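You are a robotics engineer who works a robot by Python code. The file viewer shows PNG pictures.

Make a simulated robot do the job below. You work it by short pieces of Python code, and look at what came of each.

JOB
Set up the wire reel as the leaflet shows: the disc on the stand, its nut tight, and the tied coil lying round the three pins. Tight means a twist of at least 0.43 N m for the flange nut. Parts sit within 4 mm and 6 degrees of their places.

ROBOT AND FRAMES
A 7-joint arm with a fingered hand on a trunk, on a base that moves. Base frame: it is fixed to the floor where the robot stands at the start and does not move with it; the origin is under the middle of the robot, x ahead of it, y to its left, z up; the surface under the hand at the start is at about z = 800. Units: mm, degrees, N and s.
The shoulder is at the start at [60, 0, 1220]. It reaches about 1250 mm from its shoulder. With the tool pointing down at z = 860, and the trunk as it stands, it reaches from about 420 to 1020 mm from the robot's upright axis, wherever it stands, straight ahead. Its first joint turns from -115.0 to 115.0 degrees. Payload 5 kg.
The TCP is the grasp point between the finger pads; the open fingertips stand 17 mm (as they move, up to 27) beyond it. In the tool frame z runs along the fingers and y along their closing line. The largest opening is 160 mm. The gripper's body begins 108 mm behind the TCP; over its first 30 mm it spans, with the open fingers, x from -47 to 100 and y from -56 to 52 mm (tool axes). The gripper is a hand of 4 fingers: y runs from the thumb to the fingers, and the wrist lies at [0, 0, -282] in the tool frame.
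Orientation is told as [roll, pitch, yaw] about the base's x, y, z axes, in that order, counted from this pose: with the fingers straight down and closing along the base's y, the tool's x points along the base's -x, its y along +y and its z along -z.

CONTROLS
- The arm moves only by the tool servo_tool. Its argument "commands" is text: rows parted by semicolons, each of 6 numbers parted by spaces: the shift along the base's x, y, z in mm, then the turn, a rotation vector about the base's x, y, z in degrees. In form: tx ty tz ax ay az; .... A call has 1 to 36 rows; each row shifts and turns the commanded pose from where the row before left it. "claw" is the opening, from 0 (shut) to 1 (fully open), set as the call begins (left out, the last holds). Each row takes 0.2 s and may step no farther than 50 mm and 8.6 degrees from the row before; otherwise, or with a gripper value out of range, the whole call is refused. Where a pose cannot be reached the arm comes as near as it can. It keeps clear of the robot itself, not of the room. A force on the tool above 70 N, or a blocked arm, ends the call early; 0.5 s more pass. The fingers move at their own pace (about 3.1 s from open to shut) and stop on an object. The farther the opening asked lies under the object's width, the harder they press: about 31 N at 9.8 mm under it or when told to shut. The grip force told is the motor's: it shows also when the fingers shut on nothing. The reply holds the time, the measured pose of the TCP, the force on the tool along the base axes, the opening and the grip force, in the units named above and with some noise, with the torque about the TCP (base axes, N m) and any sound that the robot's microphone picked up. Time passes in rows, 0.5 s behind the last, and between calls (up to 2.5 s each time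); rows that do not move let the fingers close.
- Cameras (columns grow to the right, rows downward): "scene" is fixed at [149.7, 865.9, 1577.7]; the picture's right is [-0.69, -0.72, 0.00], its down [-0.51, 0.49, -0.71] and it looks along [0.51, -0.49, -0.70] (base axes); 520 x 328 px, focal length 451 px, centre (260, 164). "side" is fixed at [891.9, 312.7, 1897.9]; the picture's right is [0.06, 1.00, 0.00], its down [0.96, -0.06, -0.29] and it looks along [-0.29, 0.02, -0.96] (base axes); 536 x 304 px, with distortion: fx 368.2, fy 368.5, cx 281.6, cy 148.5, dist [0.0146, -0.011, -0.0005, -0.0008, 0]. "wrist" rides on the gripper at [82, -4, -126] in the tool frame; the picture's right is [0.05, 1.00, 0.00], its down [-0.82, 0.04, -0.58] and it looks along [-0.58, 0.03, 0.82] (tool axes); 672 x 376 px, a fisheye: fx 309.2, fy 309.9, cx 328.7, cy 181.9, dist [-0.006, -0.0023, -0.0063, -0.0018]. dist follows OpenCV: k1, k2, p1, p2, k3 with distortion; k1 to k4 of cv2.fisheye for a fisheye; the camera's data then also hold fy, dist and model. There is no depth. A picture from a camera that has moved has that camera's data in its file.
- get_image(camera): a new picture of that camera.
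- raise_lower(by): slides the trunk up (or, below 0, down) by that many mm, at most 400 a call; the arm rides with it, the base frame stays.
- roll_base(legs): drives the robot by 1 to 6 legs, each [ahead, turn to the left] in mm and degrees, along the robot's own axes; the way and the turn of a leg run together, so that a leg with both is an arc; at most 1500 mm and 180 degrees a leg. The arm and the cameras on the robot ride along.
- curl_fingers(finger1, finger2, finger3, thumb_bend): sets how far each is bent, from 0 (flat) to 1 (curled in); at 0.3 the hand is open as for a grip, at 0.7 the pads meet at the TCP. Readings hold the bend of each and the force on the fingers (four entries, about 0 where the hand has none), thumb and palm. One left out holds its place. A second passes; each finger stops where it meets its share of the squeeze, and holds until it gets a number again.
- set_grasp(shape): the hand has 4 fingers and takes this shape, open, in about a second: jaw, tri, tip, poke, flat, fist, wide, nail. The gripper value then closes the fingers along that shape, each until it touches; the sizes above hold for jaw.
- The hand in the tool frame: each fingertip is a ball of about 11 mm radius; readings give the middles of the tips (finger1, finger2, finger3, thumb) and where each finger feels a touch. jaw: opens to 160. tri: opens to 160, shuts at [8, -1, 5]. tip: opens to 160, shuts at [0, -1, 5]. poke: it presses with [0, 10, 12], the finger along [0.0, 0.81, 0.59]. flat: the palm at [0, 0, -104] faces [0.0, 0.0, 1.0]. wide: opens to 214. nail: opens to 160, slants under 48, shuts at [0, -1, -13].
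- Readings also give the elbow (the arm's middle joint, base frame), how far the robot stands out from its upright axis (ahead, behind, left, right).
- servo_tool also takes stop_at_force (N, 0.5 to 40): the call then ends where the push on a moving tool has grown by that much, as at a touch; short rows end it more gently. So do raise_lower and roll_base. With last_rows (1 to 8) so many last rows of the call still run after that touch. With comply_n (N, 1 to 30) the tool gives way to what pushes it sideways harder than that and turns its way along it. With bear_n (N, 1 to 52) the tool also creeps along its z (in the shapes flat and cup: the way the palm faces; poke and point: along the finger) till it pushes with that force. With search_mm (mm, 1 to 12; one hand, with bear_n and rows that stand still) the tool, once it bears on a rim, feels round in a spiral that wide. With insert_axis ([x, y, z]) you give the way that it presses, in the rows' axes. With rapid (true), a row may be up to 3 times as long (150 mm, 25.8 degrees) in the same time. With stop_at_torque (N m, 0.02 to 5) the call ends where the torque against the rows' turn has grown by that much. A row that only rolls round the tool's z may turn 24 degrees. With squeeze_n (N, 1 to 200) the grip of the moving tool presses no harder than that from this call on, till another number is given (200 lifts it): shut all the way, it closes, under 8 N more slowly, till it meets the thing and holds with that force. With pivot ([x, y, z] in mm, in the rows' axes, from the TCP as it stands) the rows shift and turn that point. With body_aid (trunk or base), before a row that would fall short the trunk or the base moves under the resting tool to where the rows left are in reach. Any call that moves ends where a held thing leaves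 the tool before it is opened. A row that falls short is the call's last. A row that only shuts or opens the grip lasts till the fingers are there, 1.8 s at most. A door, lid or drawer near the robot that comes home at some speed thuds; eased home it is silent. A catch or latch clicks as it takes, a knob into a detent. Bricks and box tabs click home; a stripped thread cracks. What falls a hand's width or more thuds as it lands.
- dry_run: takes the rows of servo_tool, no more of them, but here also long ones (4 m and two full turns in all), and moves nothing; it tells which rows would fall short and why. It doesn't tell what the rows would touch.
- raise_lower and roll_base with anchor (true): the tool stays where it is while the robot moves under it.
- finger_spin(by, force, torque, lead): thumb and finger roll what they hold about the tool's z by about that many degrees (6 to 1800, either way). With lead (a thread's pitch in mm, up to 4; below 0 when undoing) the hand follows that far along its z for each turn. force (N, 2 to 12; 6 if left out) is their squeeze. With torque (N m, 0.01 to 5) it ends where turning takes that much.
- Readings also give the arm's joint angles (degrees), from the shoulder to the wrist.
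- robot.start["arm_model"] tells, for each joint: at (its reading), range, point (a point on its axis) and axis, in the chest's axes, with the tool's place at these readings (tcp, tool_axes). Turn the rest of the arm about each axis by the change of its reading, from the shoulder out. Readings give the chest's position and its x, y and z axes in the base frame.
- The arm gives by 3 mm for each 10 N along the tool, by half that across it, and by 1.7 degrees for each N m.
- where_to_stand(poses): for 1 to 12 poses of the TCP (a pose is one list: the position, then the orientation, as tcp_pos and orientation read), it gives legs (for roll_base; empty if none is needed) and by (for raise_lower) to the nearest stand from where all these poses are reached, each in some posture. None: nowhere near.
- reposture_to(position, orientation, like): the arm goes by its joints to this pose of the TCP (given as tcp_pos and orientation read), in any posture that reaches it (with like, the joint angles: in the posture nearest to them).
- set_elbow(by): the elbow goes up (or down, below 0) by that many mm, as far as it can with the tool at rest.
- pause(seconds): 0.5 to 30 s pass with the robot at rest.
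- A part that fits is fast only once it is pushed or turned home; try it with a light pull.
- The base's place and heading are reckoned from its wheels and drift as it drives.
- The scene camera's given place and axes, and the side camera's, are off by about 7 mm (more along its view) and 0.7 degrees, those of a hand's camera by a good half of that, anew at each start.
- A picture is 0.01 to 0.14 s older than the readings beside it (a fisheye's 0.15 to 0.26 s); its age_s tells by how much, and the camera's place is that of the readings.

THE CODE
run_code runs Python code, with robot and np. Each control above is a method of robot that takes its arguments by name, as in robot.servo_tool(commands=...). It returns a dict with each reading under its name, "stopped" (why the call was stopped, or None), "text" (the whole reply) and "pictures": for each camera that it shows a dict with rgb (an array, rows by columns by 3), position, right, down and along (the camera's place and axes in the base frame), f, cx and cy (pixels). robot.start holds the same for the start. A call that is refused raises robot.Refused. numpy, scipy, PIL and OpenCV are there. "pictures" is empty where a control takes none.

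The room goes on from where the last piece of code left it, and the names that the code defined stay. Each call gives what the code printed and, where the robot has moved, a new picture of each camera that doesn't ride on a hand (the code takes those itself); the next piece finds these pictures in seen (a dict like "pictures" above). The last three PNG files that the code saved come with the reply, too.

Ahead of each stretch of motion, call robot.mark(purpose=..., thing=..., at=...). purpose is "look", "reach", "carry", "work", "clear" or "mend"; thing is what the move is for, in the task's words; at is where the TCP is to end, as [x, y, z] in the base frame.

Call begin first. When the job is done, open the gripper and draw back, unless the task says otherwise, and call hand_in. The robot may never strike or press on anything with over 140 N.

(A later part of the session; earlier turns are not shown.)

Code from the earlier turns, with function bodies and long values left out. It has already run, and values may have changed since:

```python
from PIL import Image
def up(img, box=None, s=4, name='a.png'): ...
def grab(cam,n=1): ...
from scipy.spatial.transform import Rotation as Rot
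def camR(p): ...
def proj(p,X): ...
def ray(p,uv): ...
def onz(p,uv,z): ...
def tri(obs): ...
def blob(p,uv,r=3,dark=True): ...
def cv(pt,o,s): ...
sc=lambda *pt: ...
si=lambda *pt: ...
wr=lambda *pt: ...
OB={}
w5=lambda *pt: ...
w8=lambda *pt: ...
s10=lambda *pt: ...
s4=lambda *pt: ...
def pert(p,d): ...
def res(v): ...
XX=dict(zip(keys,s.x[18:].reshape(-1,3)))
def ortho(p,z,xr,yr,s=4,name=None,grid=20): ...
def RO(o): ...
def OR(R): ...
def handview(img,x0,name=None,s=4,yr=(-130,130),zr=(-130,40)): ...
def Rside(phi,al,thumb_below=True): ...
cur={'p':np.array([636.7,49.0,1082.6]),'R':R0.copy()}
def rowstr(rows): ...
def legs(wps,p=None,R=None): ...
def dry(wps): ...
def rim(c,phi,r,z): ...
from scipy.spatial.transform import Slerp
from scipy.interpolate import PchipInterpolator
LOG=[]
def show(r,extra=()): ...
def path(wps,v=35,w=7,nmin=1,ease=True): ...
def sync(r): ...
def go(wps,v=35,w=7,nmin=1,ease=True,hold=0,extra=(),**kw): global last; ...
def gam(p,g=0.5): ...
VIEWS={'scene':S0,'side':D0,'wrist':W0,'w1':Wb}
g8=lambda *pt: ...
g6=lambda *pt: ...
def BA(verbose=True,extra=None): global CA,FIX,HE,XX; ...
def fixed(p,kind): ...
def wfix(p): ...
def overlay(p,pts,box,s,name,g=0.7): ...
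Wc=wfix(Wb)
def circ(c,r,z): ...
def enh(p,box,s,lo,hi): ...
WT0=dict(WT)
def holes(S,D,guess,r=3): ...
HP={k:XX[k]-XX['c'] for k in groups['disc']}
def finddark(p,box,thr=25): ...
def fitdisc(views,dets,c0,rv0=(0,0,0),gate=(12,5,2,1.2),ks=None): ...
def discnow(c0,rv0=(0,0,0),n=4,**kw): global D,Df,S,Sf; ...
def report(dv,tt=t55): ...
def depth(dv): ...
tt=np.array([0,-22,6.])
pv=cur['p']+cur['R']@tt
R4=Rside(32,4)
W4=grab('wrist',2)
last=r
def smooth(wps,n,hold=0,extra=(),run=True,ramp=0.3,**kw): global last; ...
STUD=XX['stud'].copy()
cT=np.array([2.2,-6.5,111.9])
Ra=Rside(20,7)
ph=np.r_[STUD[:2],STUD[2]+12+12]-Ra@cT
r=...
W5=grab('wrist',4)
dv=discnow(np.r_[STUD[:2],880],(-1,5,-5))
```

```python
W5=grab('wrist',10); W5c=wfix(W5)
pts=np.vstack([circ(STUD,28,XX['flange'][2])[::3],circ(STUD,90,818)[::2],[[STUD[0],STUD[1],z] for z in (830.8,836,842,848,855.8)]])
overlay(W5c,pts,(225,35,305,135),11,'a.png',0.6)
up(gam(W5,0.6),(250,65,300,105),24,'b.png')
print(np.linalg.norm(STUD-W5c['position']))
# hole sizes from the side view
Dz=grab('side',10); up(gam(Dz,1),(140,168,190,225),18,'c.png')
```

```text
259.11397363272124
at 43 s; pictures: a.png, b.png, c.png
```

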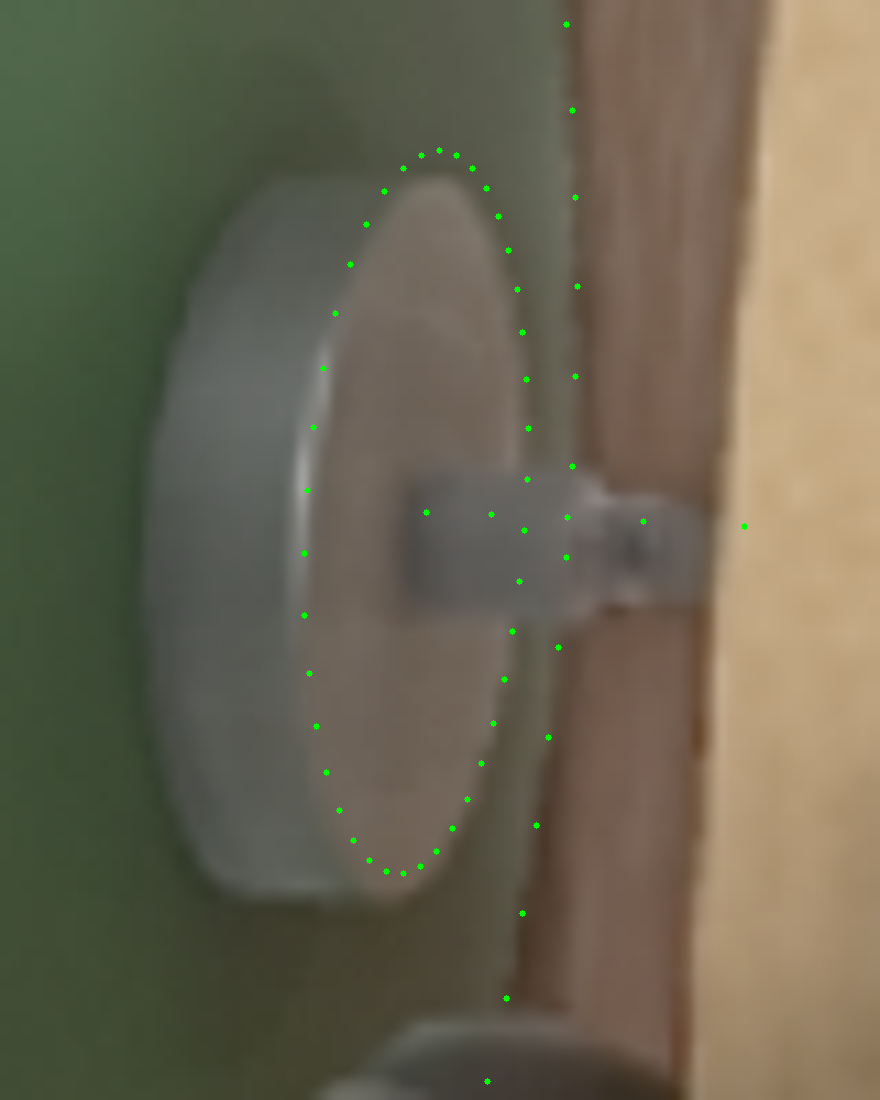

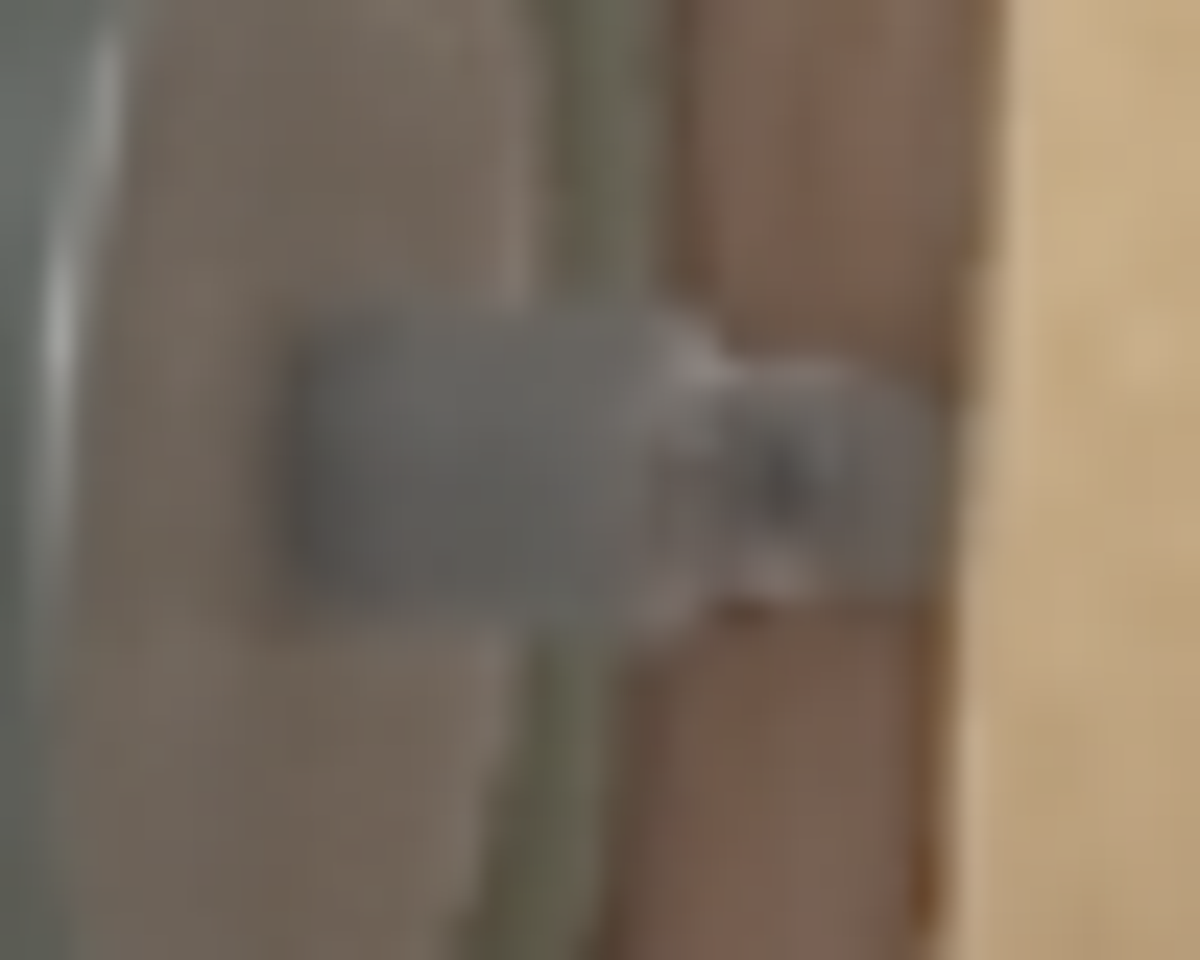

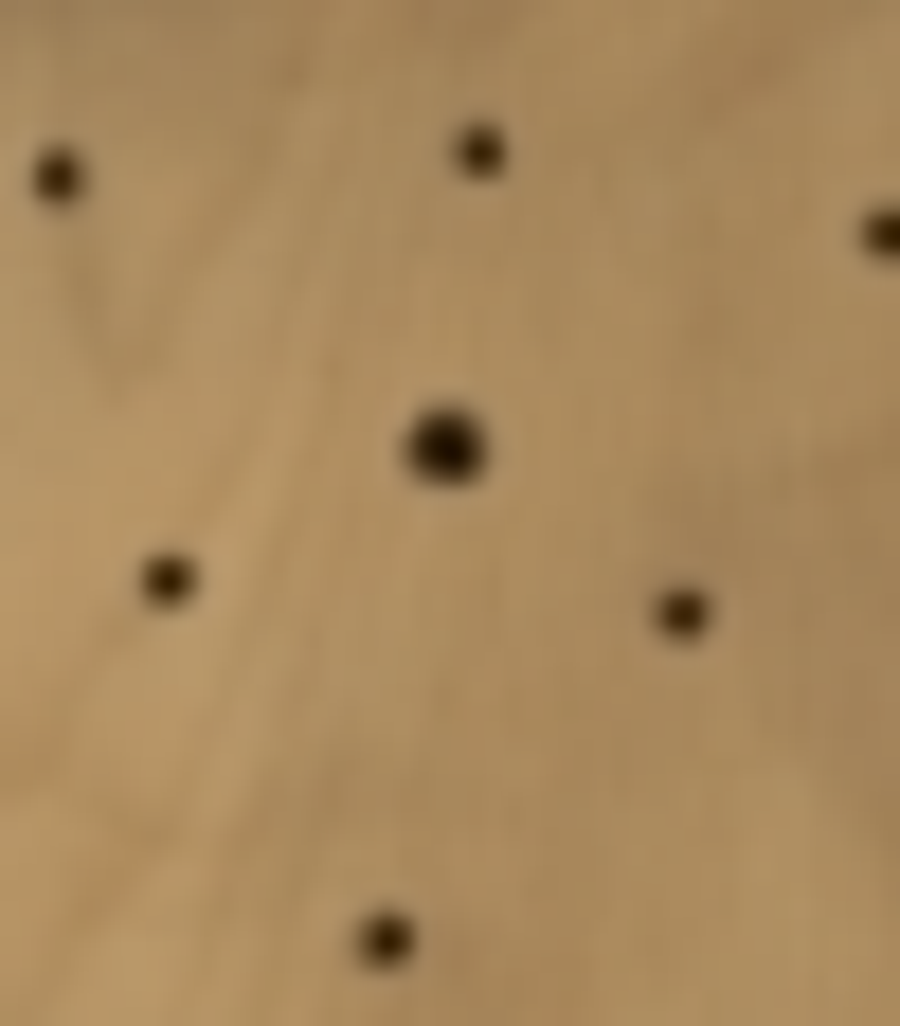

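```python
p0=cur['p'].copy()
r=go([(p0+[-1.0,-0.5,-6],Ra),(p0+[-1.0,-0.5,-23],Ra)],v=3,ease=False,hold=1,stop_at_force=3.5,extra=('fingertips','finger forces'))
W5=grab('wrist',4); up(gam(W5,0.6),None,2,'w.png')
dv=discnow(dv[:3]+[-1,0,-22],dv[3:],ks=[k for k in HP if k!='c']); report(dv,np.array(last['fingertips'][3])); depth(dv)
```

```text
{'stopped': None, 'time_s': 45.4, 'tcp_pos': [596.6, -39.4, 877.9], 'orientation': [83.4, 0.3, -70.3], 'ft_force': [-0.8, 0.1, -3.0], 'ft_torque': [-0.15, 0.36, -0.01], 'finger_gap': 29.2, 'grasp_force': 26.3, 'fingertips': [[29.4, -1.5, -4.5], [-0.1, -2.6, -4.0], [-29.7, -3.5, -4.5], [0.1, -31.8, 6.5]], 'finger forces': [7.0, 9.3, 8.4, 0.1, 28.5, 0.1]}
   touch : [[30.8, -10.1, -4.2], [0.1, -11.0, -5.4], [-30.6, -11.8, -5.0], [-0.2, -22.6, 6.5]]
   joints allow a turn about the tool's z of : [250.0, -160.0]
  cmd [595.6  -39.02 876.89] [ 83.   0. -70.]
disc [701.03   0.85 855.92  -0.29   6.82  -4.94] n [['o_far', 'o_r', 'o_l', 'i_near', 'i_r', 'i_l'], ['o_far', 'o_r', 'o_l', 'i_near', 'i_r', 'i_l']] rms 0.2213152229198626
tip [599.15 -38.2  845.56] r 107.3 below top -22.4 | centre in tool [  2.57  -8.98 113.67] normal in tool [-0.03  1.   -0.  ] alpha_rel 0.2 normal [ 0.12 -0.    0.99]
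touch depth from rim, height: [(3.8, -1.7), (5.9, -1.6), (1.8, -1.3), (17.7, -13.2)]
at 45 s; pictures: scene, side, w.png
```

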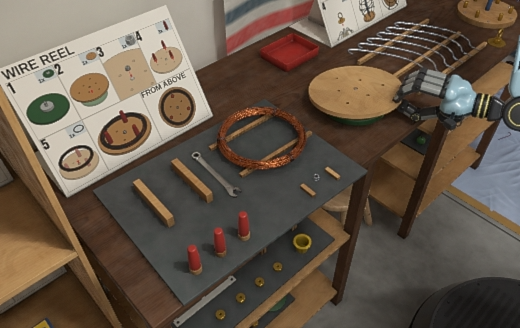

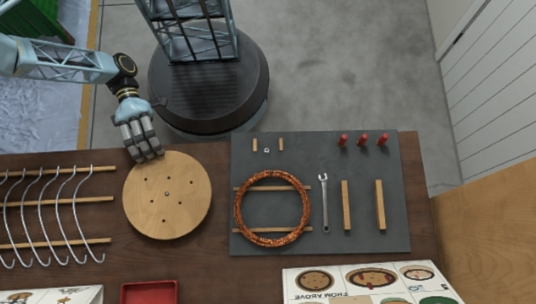

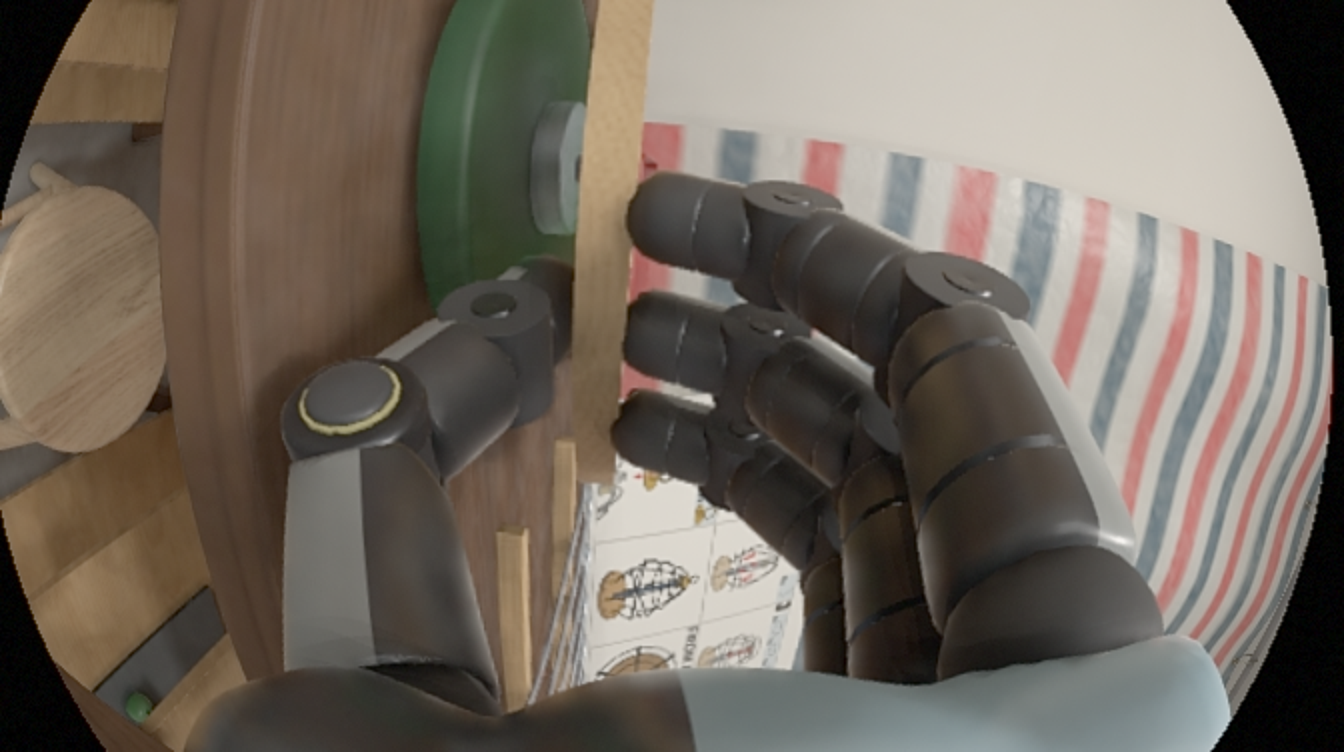

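```python
tt=np.array([0,-22.6,6.5]); pv=cur['p']+cur['R']@tt
Rb=Rside(20,11.5)
r=go([(pv+[-0.3,0,0]-Rb@tt,Rb)],v=3,w=1.2,ease=False,stop_at_force=5,extra=('fingertips','finger forces'))
r=robot.curl_fingers(thumb_bend=0.6); show(r,('fingertips','bend','finger forces'))
r=robot.pause(seconds=0.5); last=r; show(r,('fingertips','bend','finger forces'))
W5=grab('wrist',4); up(gam(W5,0.6),None,2,'w.png')
KS=[k for k in HP if k!='c']
dv=discnow(dv[:3]+[0,0,-8],dv[3:],ks=KS); report(dv,np.array(last['fingertips'][3])); depth(dv)
```

```text
{'stopped': None, 'time_s': 47.2, 'tcp_pos': [599.2, -38.5, 877.7], 'orientation': [79.0, 0.0, -70.2], 'ft_force': [-1.5, -0.6, -2.5], 'ft_torque': [-0.12, 0.32, 0.04], 'finger_gap': 29.1, 'grasp_force': 25.7, 'fingertips': [[29.4, -1.5, -4.5], [-0.1, -2.6, -4.0], [-29.7, -3.5, -4.5], [0.1, -31.8, 6.5]], 'finger forces': [7.0, 9.0, 8.1, 0.1, 26.9, 0.0]}
   touch : [[30.4, -11.0, -3.4], [0.3, -11.5, -4.2], [-29.5, -12.1, -4.9], [0.2, -23.2, 6.9]]
   joints allow a turn about the tool's z of : [260.0, -170.0]
  cmd [597.02 -38.39 877.11] [ 78.5   0.  -70. ]
{'stopped': None, 'time_s': 48.3, 'tcp_pos': [598.4, -39.1, 878.0], 'orientation': [78.9, -0.1, -70.2], 'ft_force': [-0.7, -0.4, -0.3], 'ft_torque': [0.05, 0.0, -0.02], 'finger_gap': 40.9, 'grasp_force': 0.2, 'fingertips': [[29.4, -1.5, -4.5], [0.1, -7.6, -9.6], [-29.7, -7.6, -8.6], [0.4, -47.8, 5.9]], 'bend': [0.76, 0.79, 0.79, 0.55], 'finger forces': [0.0, 0.1, 0.0, 0.1, 0.6, 0.1]}
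   mean force : [-0.07, -0.11, -1.2]
   touch : [None, None, None, [0.0, -35.6, 5.1]]
{'stopped': None, 'time_s': 48.8, 'tcp_pos': [598.4, -39.1, 878.1], 'orientation': [78.9, -0.1, -70.2], 'ft_force': [-1.6, -0.2, -0.6], 'ft_torque': [-0.01, 0.06, 0.01], 'finger_gap': 40.6, 'grasp_force': 0.2, 'fingertips': [[29.4, -1.5, -4.5], [0.1, -7.6, -9.6], [-29.7, -7.6, -8.6], [0.6, -47.3, 5.6]], 'bend': [0.76, 0.79, 0.79, 0.55], 'finger forces': [0.0, 0.0, 0.1, 0.0, 0.7, 0.0]}
   mean force : [0.11, -0.38, -0.7]
   touch : [None, None, None, [0.2, -35.7, 4.6]]
disc [700.11   1.43 845.42  -1.8    4.45  -4.05] n [['o_far', 'o_r', 'o_l', 'i_near', 'i_r', 'i_l'], ['o_far', 'o_r', 'o_l', 'i_near', 'i_r', 'i_l']] rms 0.1540528827846493
tip [594.83 -39.84 830.61] r 111.4 below top -24.2 | centre in tool [  3.74 -11.   113.67] normal in tool [-0.    0.99 -0.11] alpha_rel 6.3 normal [0.08 0.03 1.  ]
touch depth from rim, height: [None, None, None, (13.8, -12.6)]
at 49 s; pictures: scene, side, w.png
```

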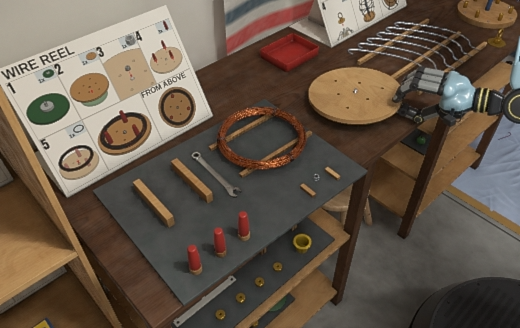

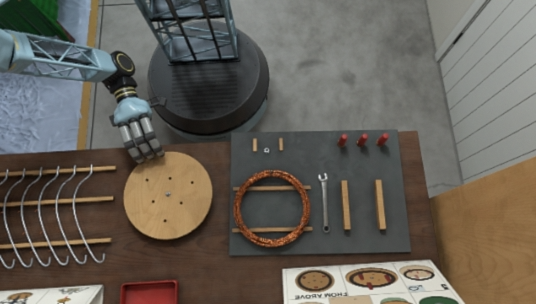

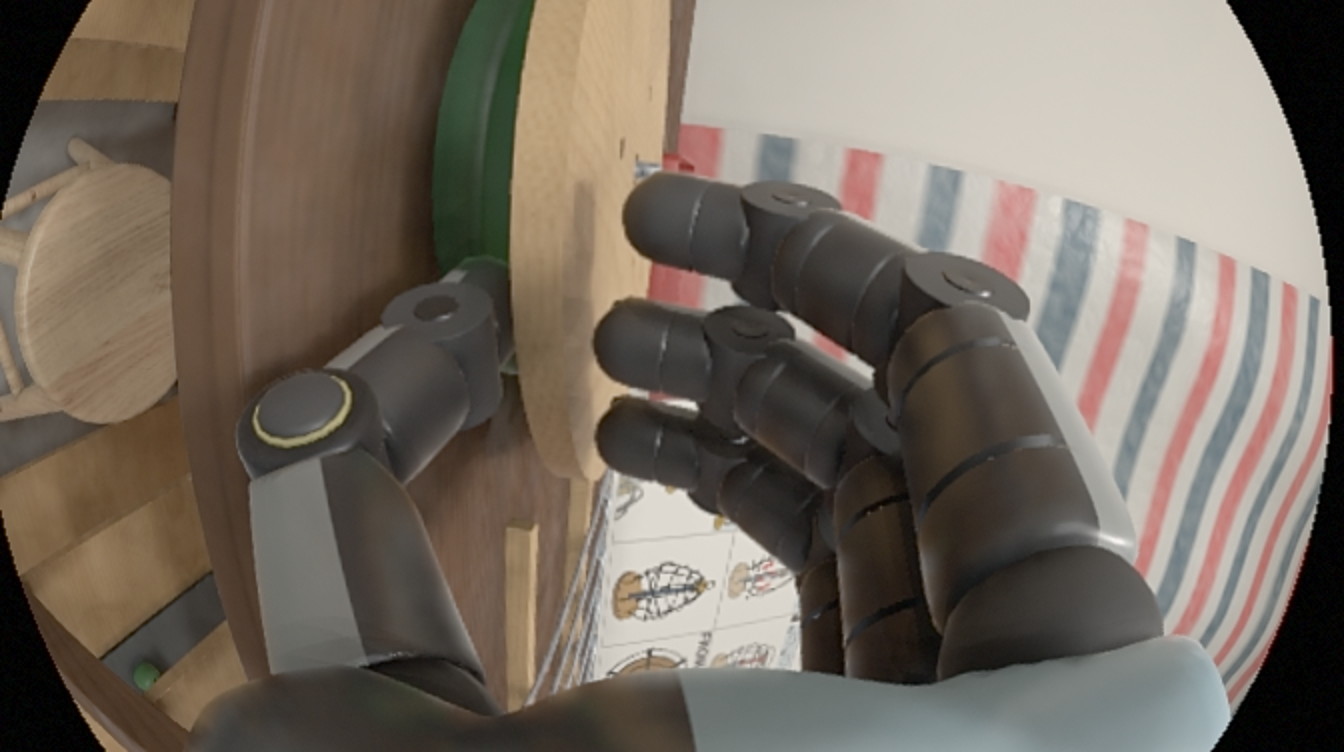

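```python
hexv=onz(Wc,[g6(*q) for q in [(306,765),(385,741),(422,797),(398,872),(330,889),(283,835)]],XX['nut'][2]); hc=hexv.mean(0)
ang=np.degrees(np.arctan2(hexv[:,1]-hc[1],hexv[:,0]-hc[0])); print(hc,np.linalg.norm(hexv-hc,axis=1),ang%60)
robot.mark(purpose='clear',thing='disc',at=[545.,20.,965.])
ip=np.array([0,-69,-56.]); pv=cur['p']+cur['R']@ip; d20=np.array([np.cos(np.radians(20)),np.sin(np.radians(20)),0])
Rc=Rside(20,19.5); Rd_=Rside(20,24); Re=Rside(18,55)
wps=[(pv-5*d20+[0,0,0.8]-Rc@ip,Rc),(pv-28*d20+[0,0,5]-Rd_@ip,Rd_)]
rows1,pts1=path(wps,v=5,w=1.7,ease=False)
sv=dict(cur); cur['p'],cur['R']=pts1[-1]
rows2,pts2=path([(cur['p']-14*d20+[0,0,22],Rside(20,32)),(np.array([548,20,965.]),Re)],v=22,w=5)
print(robot.dry_run(commands=rowstr(rows1+rows2))['text'].split('\n')[0],len(rows1),len(rows2))
r=robot.servo_tool(commands=rowstr(rows1+rows2)); last=r; show(r,('fingertips','joint angles'))
cur['p'],cur['R']=pts2[-1]
if r['stopped']: sync(r)
dv=discnow(np.r_[STUD[:2],843],(0,0,-4),ks=KS)
```

```text
[580.6  289.33 819.75] [7.25 7.76 7.23 7.53 7.36 7.4 ] [20.72 15.25 19.69 16.65 17.68 17.09]
would fall short: row 13, 14, 15, 16, 17, 18 (row 13: joint 4 at its end (1 is at the shoulder); short by 16.0 mm and 4.0 degrees; the last pose is in reach with the trunk moved by -150.0 mm; with body_aid the robot looks for a place from which the rows are in reach) 9 9
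{'stopped': None, 'time_s': 51.8, 'tcp_pos': [569.4, -49.7, 890.3], 'orientation': [57.6, 0.0, -70.4], 'ft_force': [-0.3, 0.1, -0.4], 'ft_torque': [0.01, 0.05, -0.04], 'finger_gap': 40.1, 'grasp_force': 0.1, 'fingertips': [[29.4, -1.5, -4.5], [0.1, -7.6, -9.6], [-29.7, -7.6, -8.6], [0.6, -47.3, 5.6]], 'joint angles': [33.6, 52.6, 8.6, 146.6, -37.5, -66.8, -20.1]}
   out of reach, approached as far as the arm can : row 13 (row 13: joint 4 at its end (1 is at the shoulder); short by 15.0 mm and 4.0 degrees)
   joints allow a turn about the tool's z of : [270.0, -240.0]
disc [699.14   0.96 842.78   0.09  -0.09  -4.39] n [['o_far', 'o_r', 'o_l', 'i_near', 'i_r', 'i_l'], ['o_far', 'o_r', 'o_l', 'i_near', 'i_r', 'i_l']] rms 0.14059759485316678
at 52 s; pictures: scene, side
```

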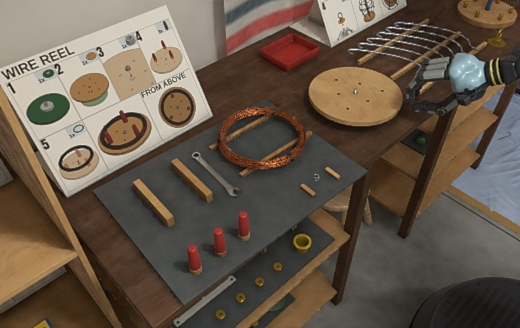

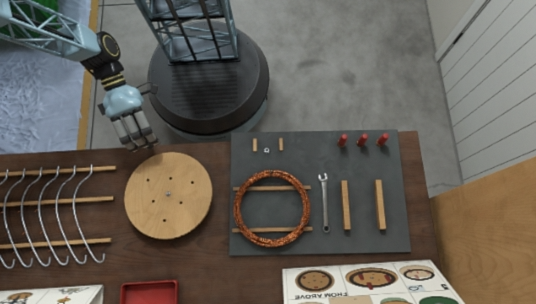

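```python
def Rdown(az): return Rside(az,90)
def plan_ok(wps,**k):
    rows,pts=path(wps,**k); t=robot.dry_run(commands=rowstr(rows))['text'].split('\n')[0]; print(len(rows),t); return t.startswith('every')
sync(last)
NUT=np.array([580.4,289.4,819.8]); AZ=-12.2
wps=[(np.array([590,-15,935.]),Rside(17,47)),(np.array([592,160,960.]),Rside(3,74)),(np.r_[NUT[:2],935],Rdown(AZ))]
robot.mark(purpose='reach',thing='flange nut',at=[580.4,289.4,815.])
if plan_ok(wps,v=32,w=6):
    r=go(wps,v=32,w=6,extra=('joint angles',))
    r=robot.set_grasp(shape='nail'); show(r,('fingertips',))
    r=go([(np.r_[NUT[:2],850],Rdown(AZ))],v=7,claw=25/160,hold=2,extra=('fingertips','joint angles'))
    W6=grab('wrist',4); up(gam(W6,0.6),None,2,'w.png')
    Image.fromarray(handview(W6['rgb'],0,s=8,yr=(-80,80),zr=(-70,50))).save('a.png')
```

```text
15 would fall short: row 2, 3, 5 (row 2: joint 4 at its end (1 is at the shoulder); short by 20.0 mm and 4.0 degrees; another posture of the arm reaches the last pose; with body_aid the robot looks for a place from which the rows are in reach)
at 52 s; pictures: scene, side
```

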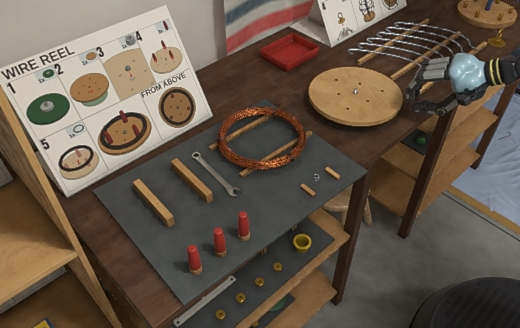

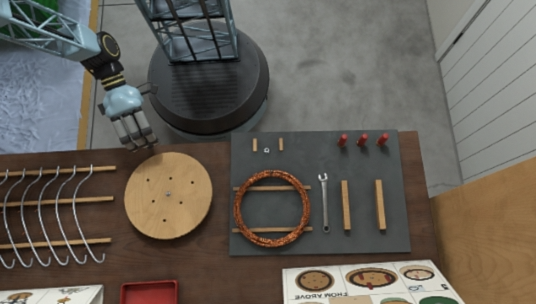

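```python
wps=[(np.array([603,-35,915.]),Rside(18,50)),(np.array([605,140,945.]),Rside(4,75)),(np.r_[NUT[:2],935],Rdown(AZ))]
if plan_ok(wps,v=32,w=6):
    r=go(wps,v=32,w=6,extra=('joint angles',))
    r=robot.set_grasp(shape='nail'); show(r,('fingertips',))
    r=go([(np.r_[NUT[:2],850],Rdown(AZ))],v=7,claw=25/160,hold=2,extra=('fingertips','joint angles'))
    W6=grab('wrist',4); up(gam(W6,0.6),None,2,'w.png')
    Image.fromarray(handview(W6['rgb'],0,s=8,yr=(-80,80),zr=(-70,50))).save('a.png')
```

```text
16 every row is in reach
{'stopped': None, 'time_s': 55.8, 'tcp_pos': [580.0, 288.9, 938.0], 'orientation': [-0.2, 0.1, -102.0], 'ft_force': [0.4, 0.2, 1.0], 'ft_torque': [-0.04, -0.03, -0.01], 'finger_gap': 40.1, 'grasp_force': 0.0, 'joint angles': [-40.3, 36.9, -13.9, 114.1, 16.7, 31.0, 26.6]}
   joints allow a turn about the tool's z of : [180.0, -270.0]
  cmd [580.4 289.4 935. ] [   0.     0.  -102.2]
{'stopped': None, 'time_s': 56.7, 'tcp_pos': [580.1, 288.5, 937.9], 'orientation': [-0.2, 0.2, -101.9], 'ft_force': [0.3, 0.1, -0.5], 'ft_torque': [0.04, -0.02, 0.0], 'finger_gap': 160.0, 'grasp_force': 0.1, 'fingertips': [[30.2, 115.2, -7.0], [0.2, 86.7, 8.4], [-30.9, 114.5, -5.1], [0.5, -90.4, 4.8]]}
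{'stopped': None, 'time_s': 60.6, 'tcp_pos': [579.7, 291.2, 851.4], 'orientation': [-0.2, 0.2, -101.9], 'ft_force': [-0.1, -0.6, 0.3], 'ft_torque': [-0.02, -0.01, 0.02], 'finger_gap': 25.0, 'grasp_force': 0.0, 'fingertips': [[29.5, 123.5, -16.1], [0.1, 23.2, -12.3], [-29.9, 119.6, -10.9], [0.0, -25.7, -13.9]], 'joint angles': [-37.3, 45.2, -10.1, 113.1, 19.0, 23.3, 24.5]}
   mean force : [0.33, 0.24, -0.07]
   joints allow a turn about the tool's z of : [190.0, -270.0]
  cmd [580.4 289.4 850. ] [   0.     0.  -102.2]
at 61 s; pictures: scene, side, w.png, a.png
```

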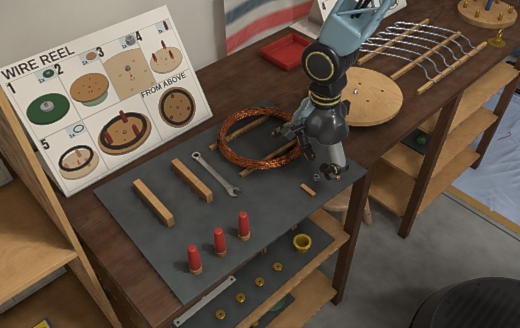

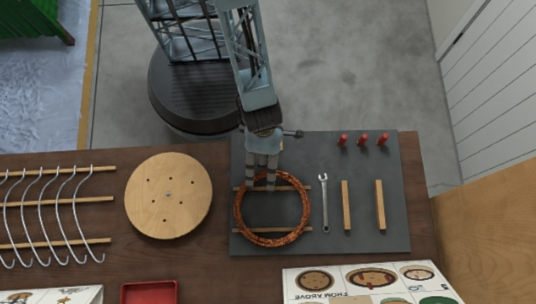

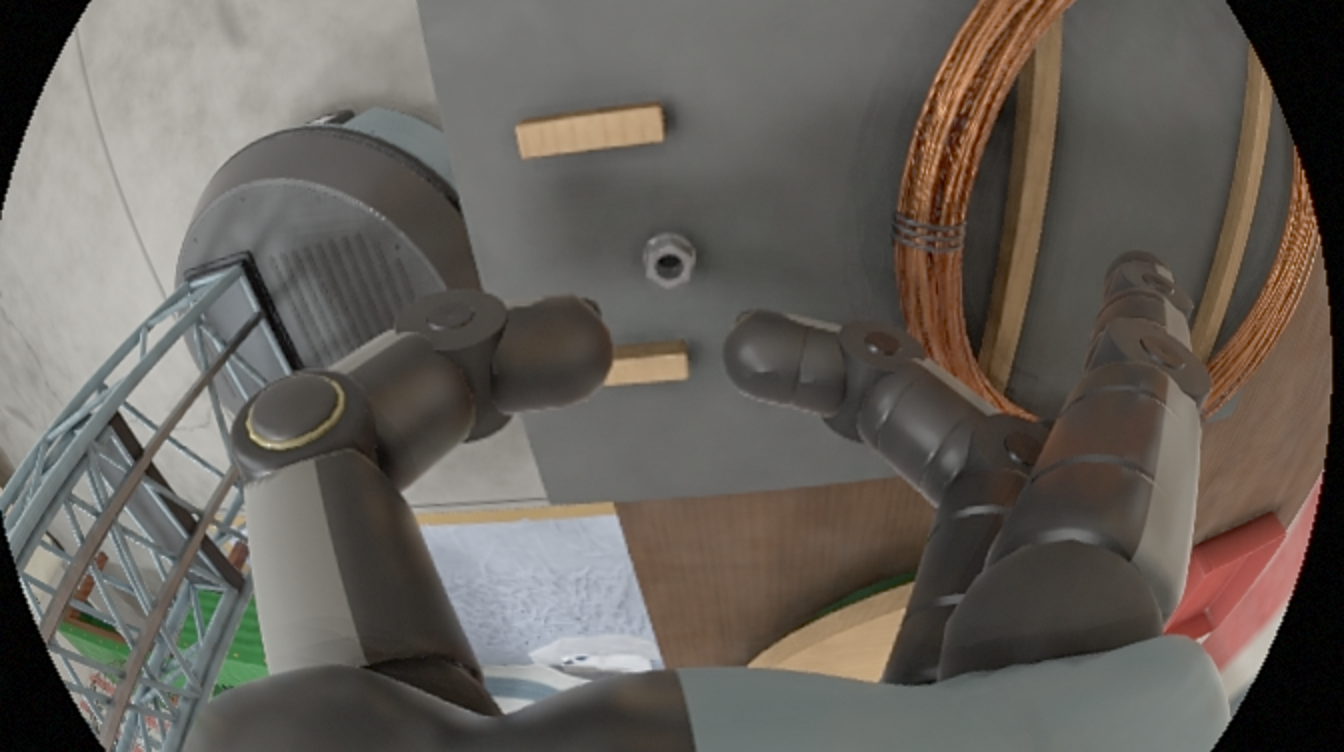

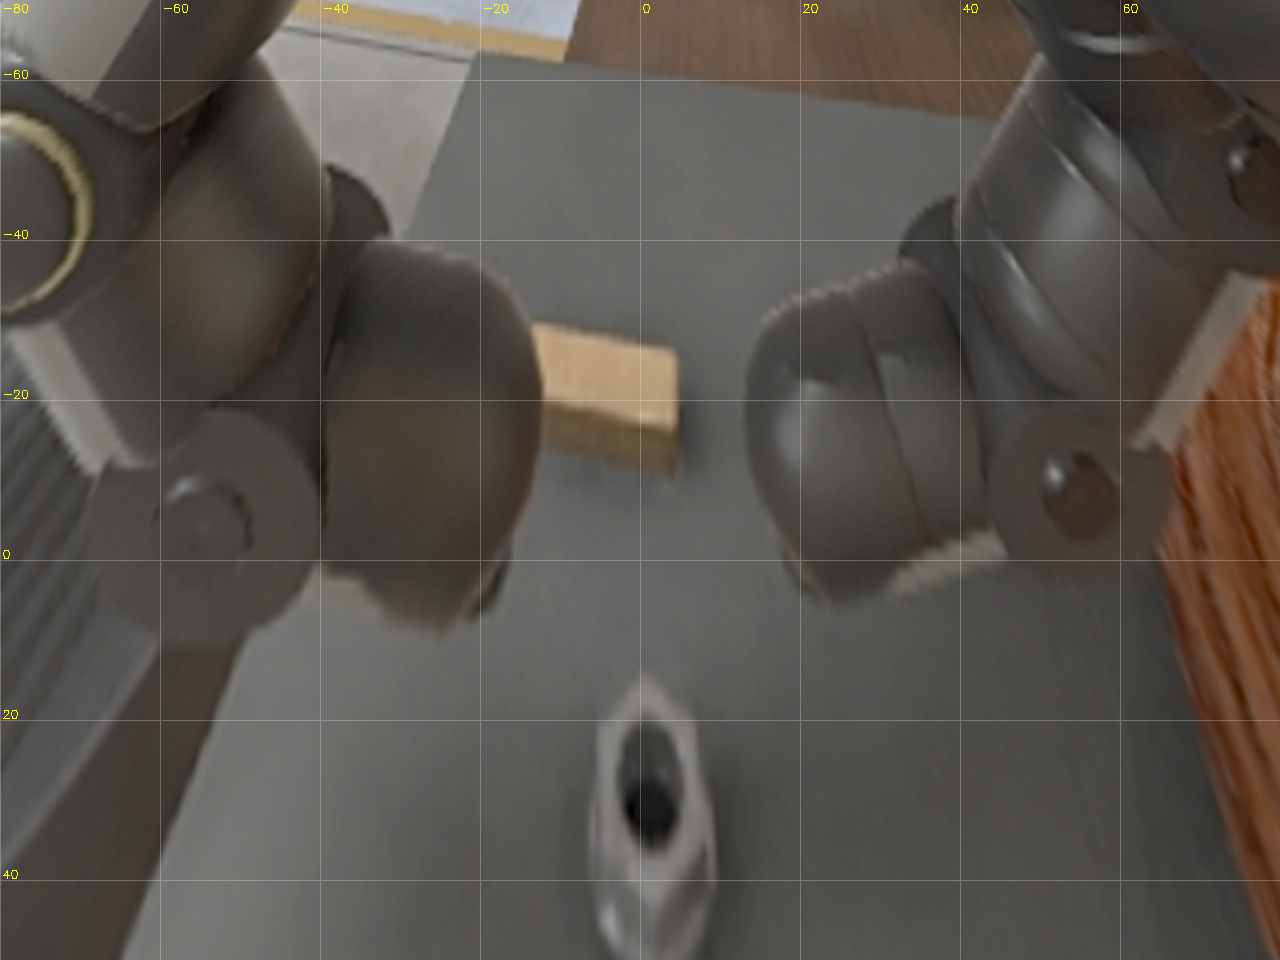

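```python
W6=grab('wrist',6)
def roll_rows(total,n):
    x=(np.arange(n)+0.5)/n; u=np.sin(np.minimum(1,np.minimum(x,1-x)/0.25)*np.pi/2); u=u/u.sum()*total
    return [np.array([0,0,0,0,0,a]) for a in u]
rows=roll_rows(180,11); print(max(abs(r[5]) for r in rows))
t=robot.dry_run(commands=rowstr(rows))['text'].split('\n')[0]; print(t)
if t.startswith('every'):
    r=robot.servo_tool(commands=rowstr(rows+[np.zeros(6)]*2)); last=r; show(r,('fingertips','joint angles'))
    AZ=167.8; cur['R']=Rdown(AZ)
    W7=grab('wrist',6); up(gam(W7,0.6),None,2,'w.png')
    up(gam(W6,0.6),(305,100,365,160),12,'a.png'); up(gam(W7,0.6),(305,100,365,160),12,'b.png')
```

```text
19.879382627491598
every row is in reach
{'stopped': None, 'time_s': 63.4, 'tcp_pos': [580.3, 290.0, 851.8], 'orientation': [-0.2, 0.3, 78.1], 'ft_force': [0.9, -0.7, -0.6], 'ft_torque': [-0.01, -0.02, 0.0], 'finger_gap': 25.0, 'grasp_force': 0.1, 'fingertips': [[29.5, 123.5, -16.1], [0.1, 23.2, -12.3], [-29.6, 123.3, -12.9], [0.0, -25.7, -13.9]], 'joint angles': [-6.8, 48.6, 28.1, 113.3, -46.2, 29.8, -99.9]}
   mean force : [-0.26, -0.37, -0.18]
   joints allow a turn about the tool's z of : [360.0, -90.0]
at 63 s; pictures: scene, side, w.png, a.png, b.png
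```

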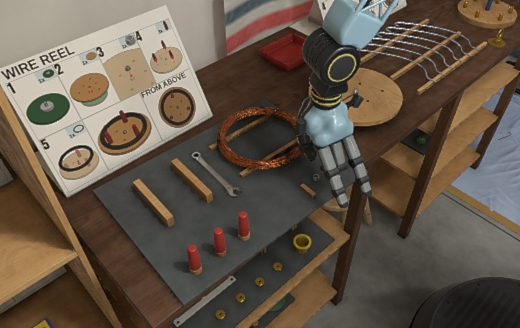

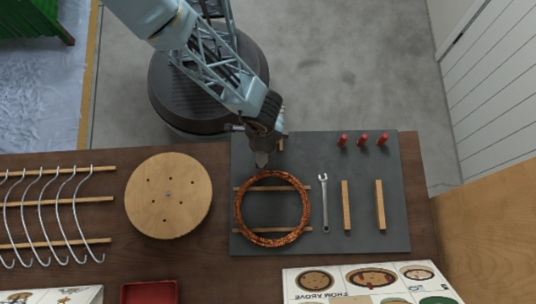

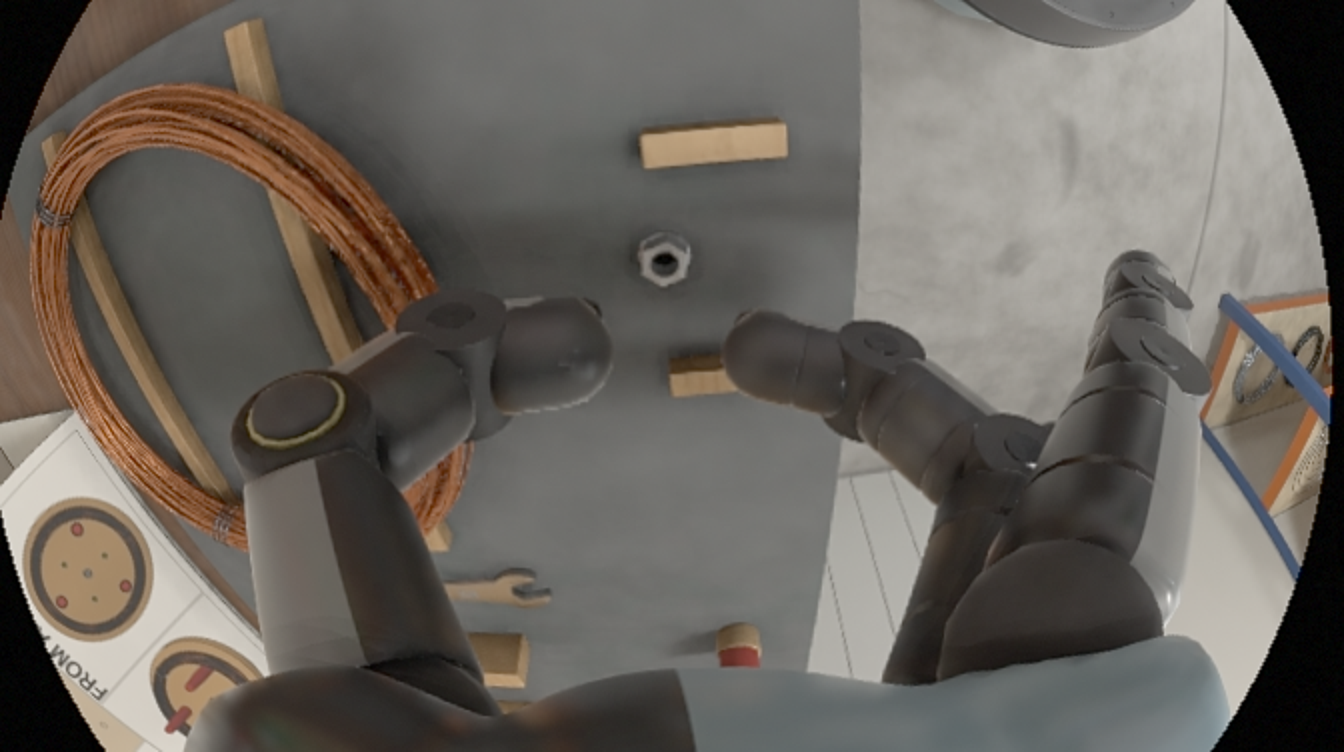

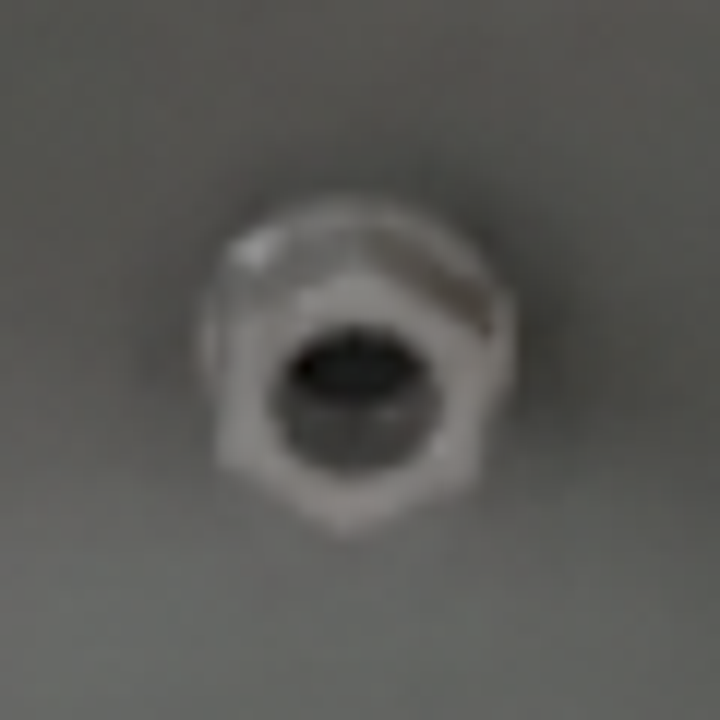

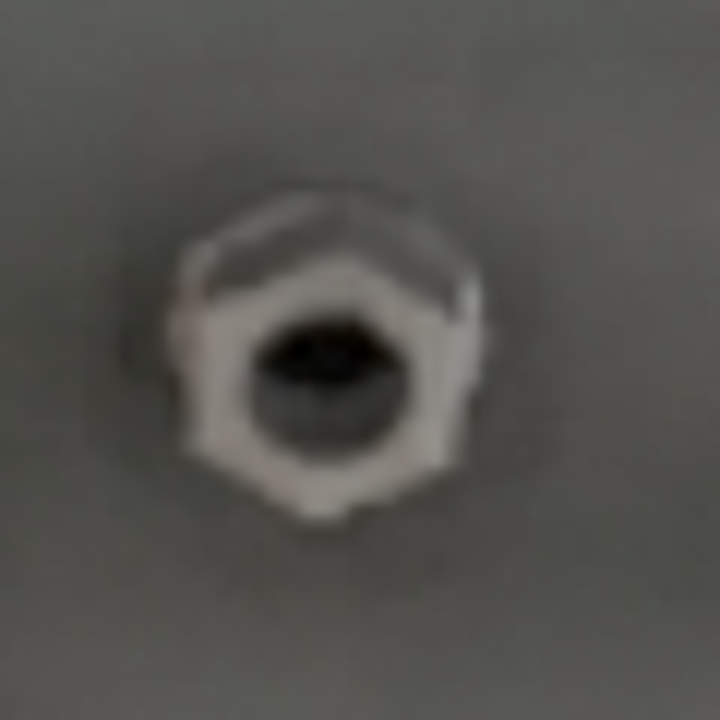

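```python
VIEWS['w6']=W6; VIEWS['w7']=W7
c12=lambda *pt: cv(pt,(305,100),12)
OB['nut']['w6']=c12(355,399); OB['nut']['w7']=c12(329,388)
def ex(X,cs): return [(X['mNR'][2]-810.1)/0.5]
BA(True,ex)
for nm,W in (('w6',W6),('w7',W7)): print(onz(wfix(W),OB['nut'][nm],XX['nut'][2]))
WT=pert(WT0,HE); print(WT['position'])
pm=np.array(last['tcp_pos']); Rm=RO(last['orientation']); print('nut in tool',Rm.T@(XX['nut']-pm))
```

```text
14.86941270685972
[[-1.03  0.41  4.91  0.75  0.25  0.32]
 [ 4.74  0.79  3.23 -0.09 -0.48 -0.45]
 [-1.81  6.37 -2.54  0.14 -0.22  0.1 ]
 [ 0.06  0.07 -0.14  0.01 -0.01  0.04]
 [-0.03  0.29  0.17 -0.02 -0.01 -0.03]
 [-0.14 -0.19 -0.03  0.01  0.01 -0.  ]
 [ 0.08 -0.08 -0.01 -0.    0.01  0.  ]]
c [766.38 557.28 850.82] [1.2 1.4 0.8] {'scene': (-0.0, 0.1), 'side': (0.0, -0.1), 'wrist': (-0.0, 0.1), 'w1': (0.0, 0.1)}
o_far [840.99 554.02 850.87] [1.3 1.5 0.8] {'scene': (0.0, 0.0), 'side': (0.0, 0.0)}
o_r [726.34 494.46 850.77] [1.1 1.2 0.8] {'scene': (-0.0, -0.0), 'side': (-0.0, -0.0), 'wrist': (0.1, -0.0)}
o_l [732.43 623.59 850.91] [1.3 1.5 0.8] {'scene': (-0.0, -0.0), 'side': (0.0, -0.0), 'wrist': (-0.0, 0.0), 'w1': (-0.1, -0.0)}
i_near [720.78 559.35 850.87] [1.1 1.3 0.7] {'scene': (-0.0, -0.0), 'side': (-0.0, 0.0), 'wrist': (-0.0, -0.1), 'w1': (-0.0, -0.0)}
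i_r [787.63 516.67 850.85] [1.2 1.3 0.8] {'scene': (0.1, -0.0), 'side': (0.1, 0.0)}
i_l [791.02 595.76 850.85] [1.3 1.5 0.8] {'scene': (0.0, 0.0), 'side': (0.0, 0.0), 'wrist': (0.0, -0.0), 'w1': (0.0, 0.0)}
pinL [580.38 637.36 884.05] [1.5 1.6 1. ] {'scene': (0.1, 0.2), 'side': (-0.2, 0.5), 'wrist': (0.4, 0.1)}
pinM [577.77 577.46 884.02] [1.4 1.4 1. ] {'scene': (0.0, -0.1), 'side': (0.1, 0.5), 'wrist': (0.4, -0.8)}
pinR [575.07 517.92 883.98] [1.2 1.4 1. ] {'scene': (0.2, -0.1), 'side': (0.2, 0.1), 'wrist': (0.2, -0.0)}
nut [582.63 289.63 819.43] [0.7 0.7 1.1] {'scene': (-0.1, -0.5), 'side': (-0.1, 0.2), 'wrist': (0.1, 0.3), 'w1': (-0.1, 0.1), 'w6': (-0.2, -0.3), 'w7': (0.1, -0.1)}
stud [701.05   2.05 855.63] [1.6 1.  1.9] {'scene': (0.0, 0.0), 'wrist': (0.1, 0.1)}
flange [701.06   2.07 830.77] [1.6 1.  1.9] {'scene': (-0.1, 0.1), 'side': (-0.2, -0.1), 'wrist': (-0.0, -0.0)}
mFL [905.9  681.   810.08] [1.9 2.  0.6] {'scene': (-0.1, -0.0), 'side': (-0.1, -0.0)}
mFR [881.35 167.75 810.04] [1.9 1.3 0.6] {'scene': (-0.1, -0.0), 'side': (-0.0, -0.7), 'wrist': (-0.1, 0.9)}
mNR [515.15 183.26 810.08] [1.3 1.4 0.5] {'scene': (-0.0, -0.0), 'side': (-0.0, -0.0)}
mNL [539.73 699.   810.13] [1.6 1.8 0.6] {'scene': (-0.3, -0.0), 'side': (-0.2, 0.0), 'wrist': (-0.3, -1.0)}
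bR [563.43 255.17 821.35] [1.1 1.  1. ] {'scene': (0.0, -0.0), 'side': (-0.0, 0.1), 'wrist': (0.1, -0.1)}
bL [566.48 334.14 821.36] [0.9 0.9 1. ] {'scene': (0.1, 0.2), 'side': (-0.3, 0.0), 'wrist': (0.1, -0.2), 'w1': (0.2, -0.0)}
[[582.83 289.17 819.43]]
[[582.81 289.79 819.43]]
[  78.17   -5.62 -131.75]
nut in tool [-0.29 -2.24 32.38]
at 63 s; pictures: none, as the robot has not moved
```

```python
NUT=XX['nut'].copy(); STUD=XX['stud'].copy()
r=go([(np.array([582.1,289.2,812.5]),Rdown(AZ))],v=10,extra=('fingertips',))
r=robot.servo_tool(commands=rowstr([np.zeros(6)]*4),bear_n=3); last=r; show(r,('fingertips','finger forces'))
W8=grab('wrist',3); up(gam(W8,0.6),(230,100,440,240),6,'w.png')
pm=np.array(last['tcp_pos']); Rm=RO(last['orientation']); print('nut in tool',Rm.T@(XX['nut']-pm))
```

```text
{'stopped': None, 'time_s': 65.0, 'tcp_pos': [582.8, 291.5, 813.5], 'orientation': [-0.3, 0.2, 78.1], 'ft_force': [0.1, -0.1, 0.1], 'ft_torque': [0.0, -0.01, 0.0], 'finger_gap': 25.0, 'grasp_force': 0.0, 'fingertips': [[29.5, 123.5, -16.1], [0.1, 23.2, -12.3], [-29.6, 123.3, -12.9], [0.0, -25.7, -13.9]]}
   joints allow a turn about the tool's z of : [360.0, -90.0]
  cmd [582.1 289.2 812.5] [ 0.   0.  77.8]
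{'stopped': None, 'time_s': 66.1, 'tcp_pos': [581.7, 289.1, 809.7], 'orientation': [-0.4, 0.2, 78.0], 'ft_force': [-0.9, -0.4, 1.7], 'ft_torque': [0.0, -0.09, -0.02], 'finger_gap': 24.9, 'grasp_force': 0.1, 'fingertips': [[29.5, 123.5, -16.1], [0.1, 23.2, -12.3], [-29.6, 123.3, -12.9], [0.2, -24.8, -14.0]], 'finger forces': [0.0, 0.1, 0.0, 0.1, 1.5, 0.0]}
   mean force : [-0.13, 0.06, 0.14]
   touch : [None, None, None, [-3.2, -65.8, -24.5]]
   joints allow a turn about the tool's z of : [360.0, -90.0]
nut in tool [-0.68 -0.87 -9.72]
at 66 s; pictures: scene, side, w.png
```

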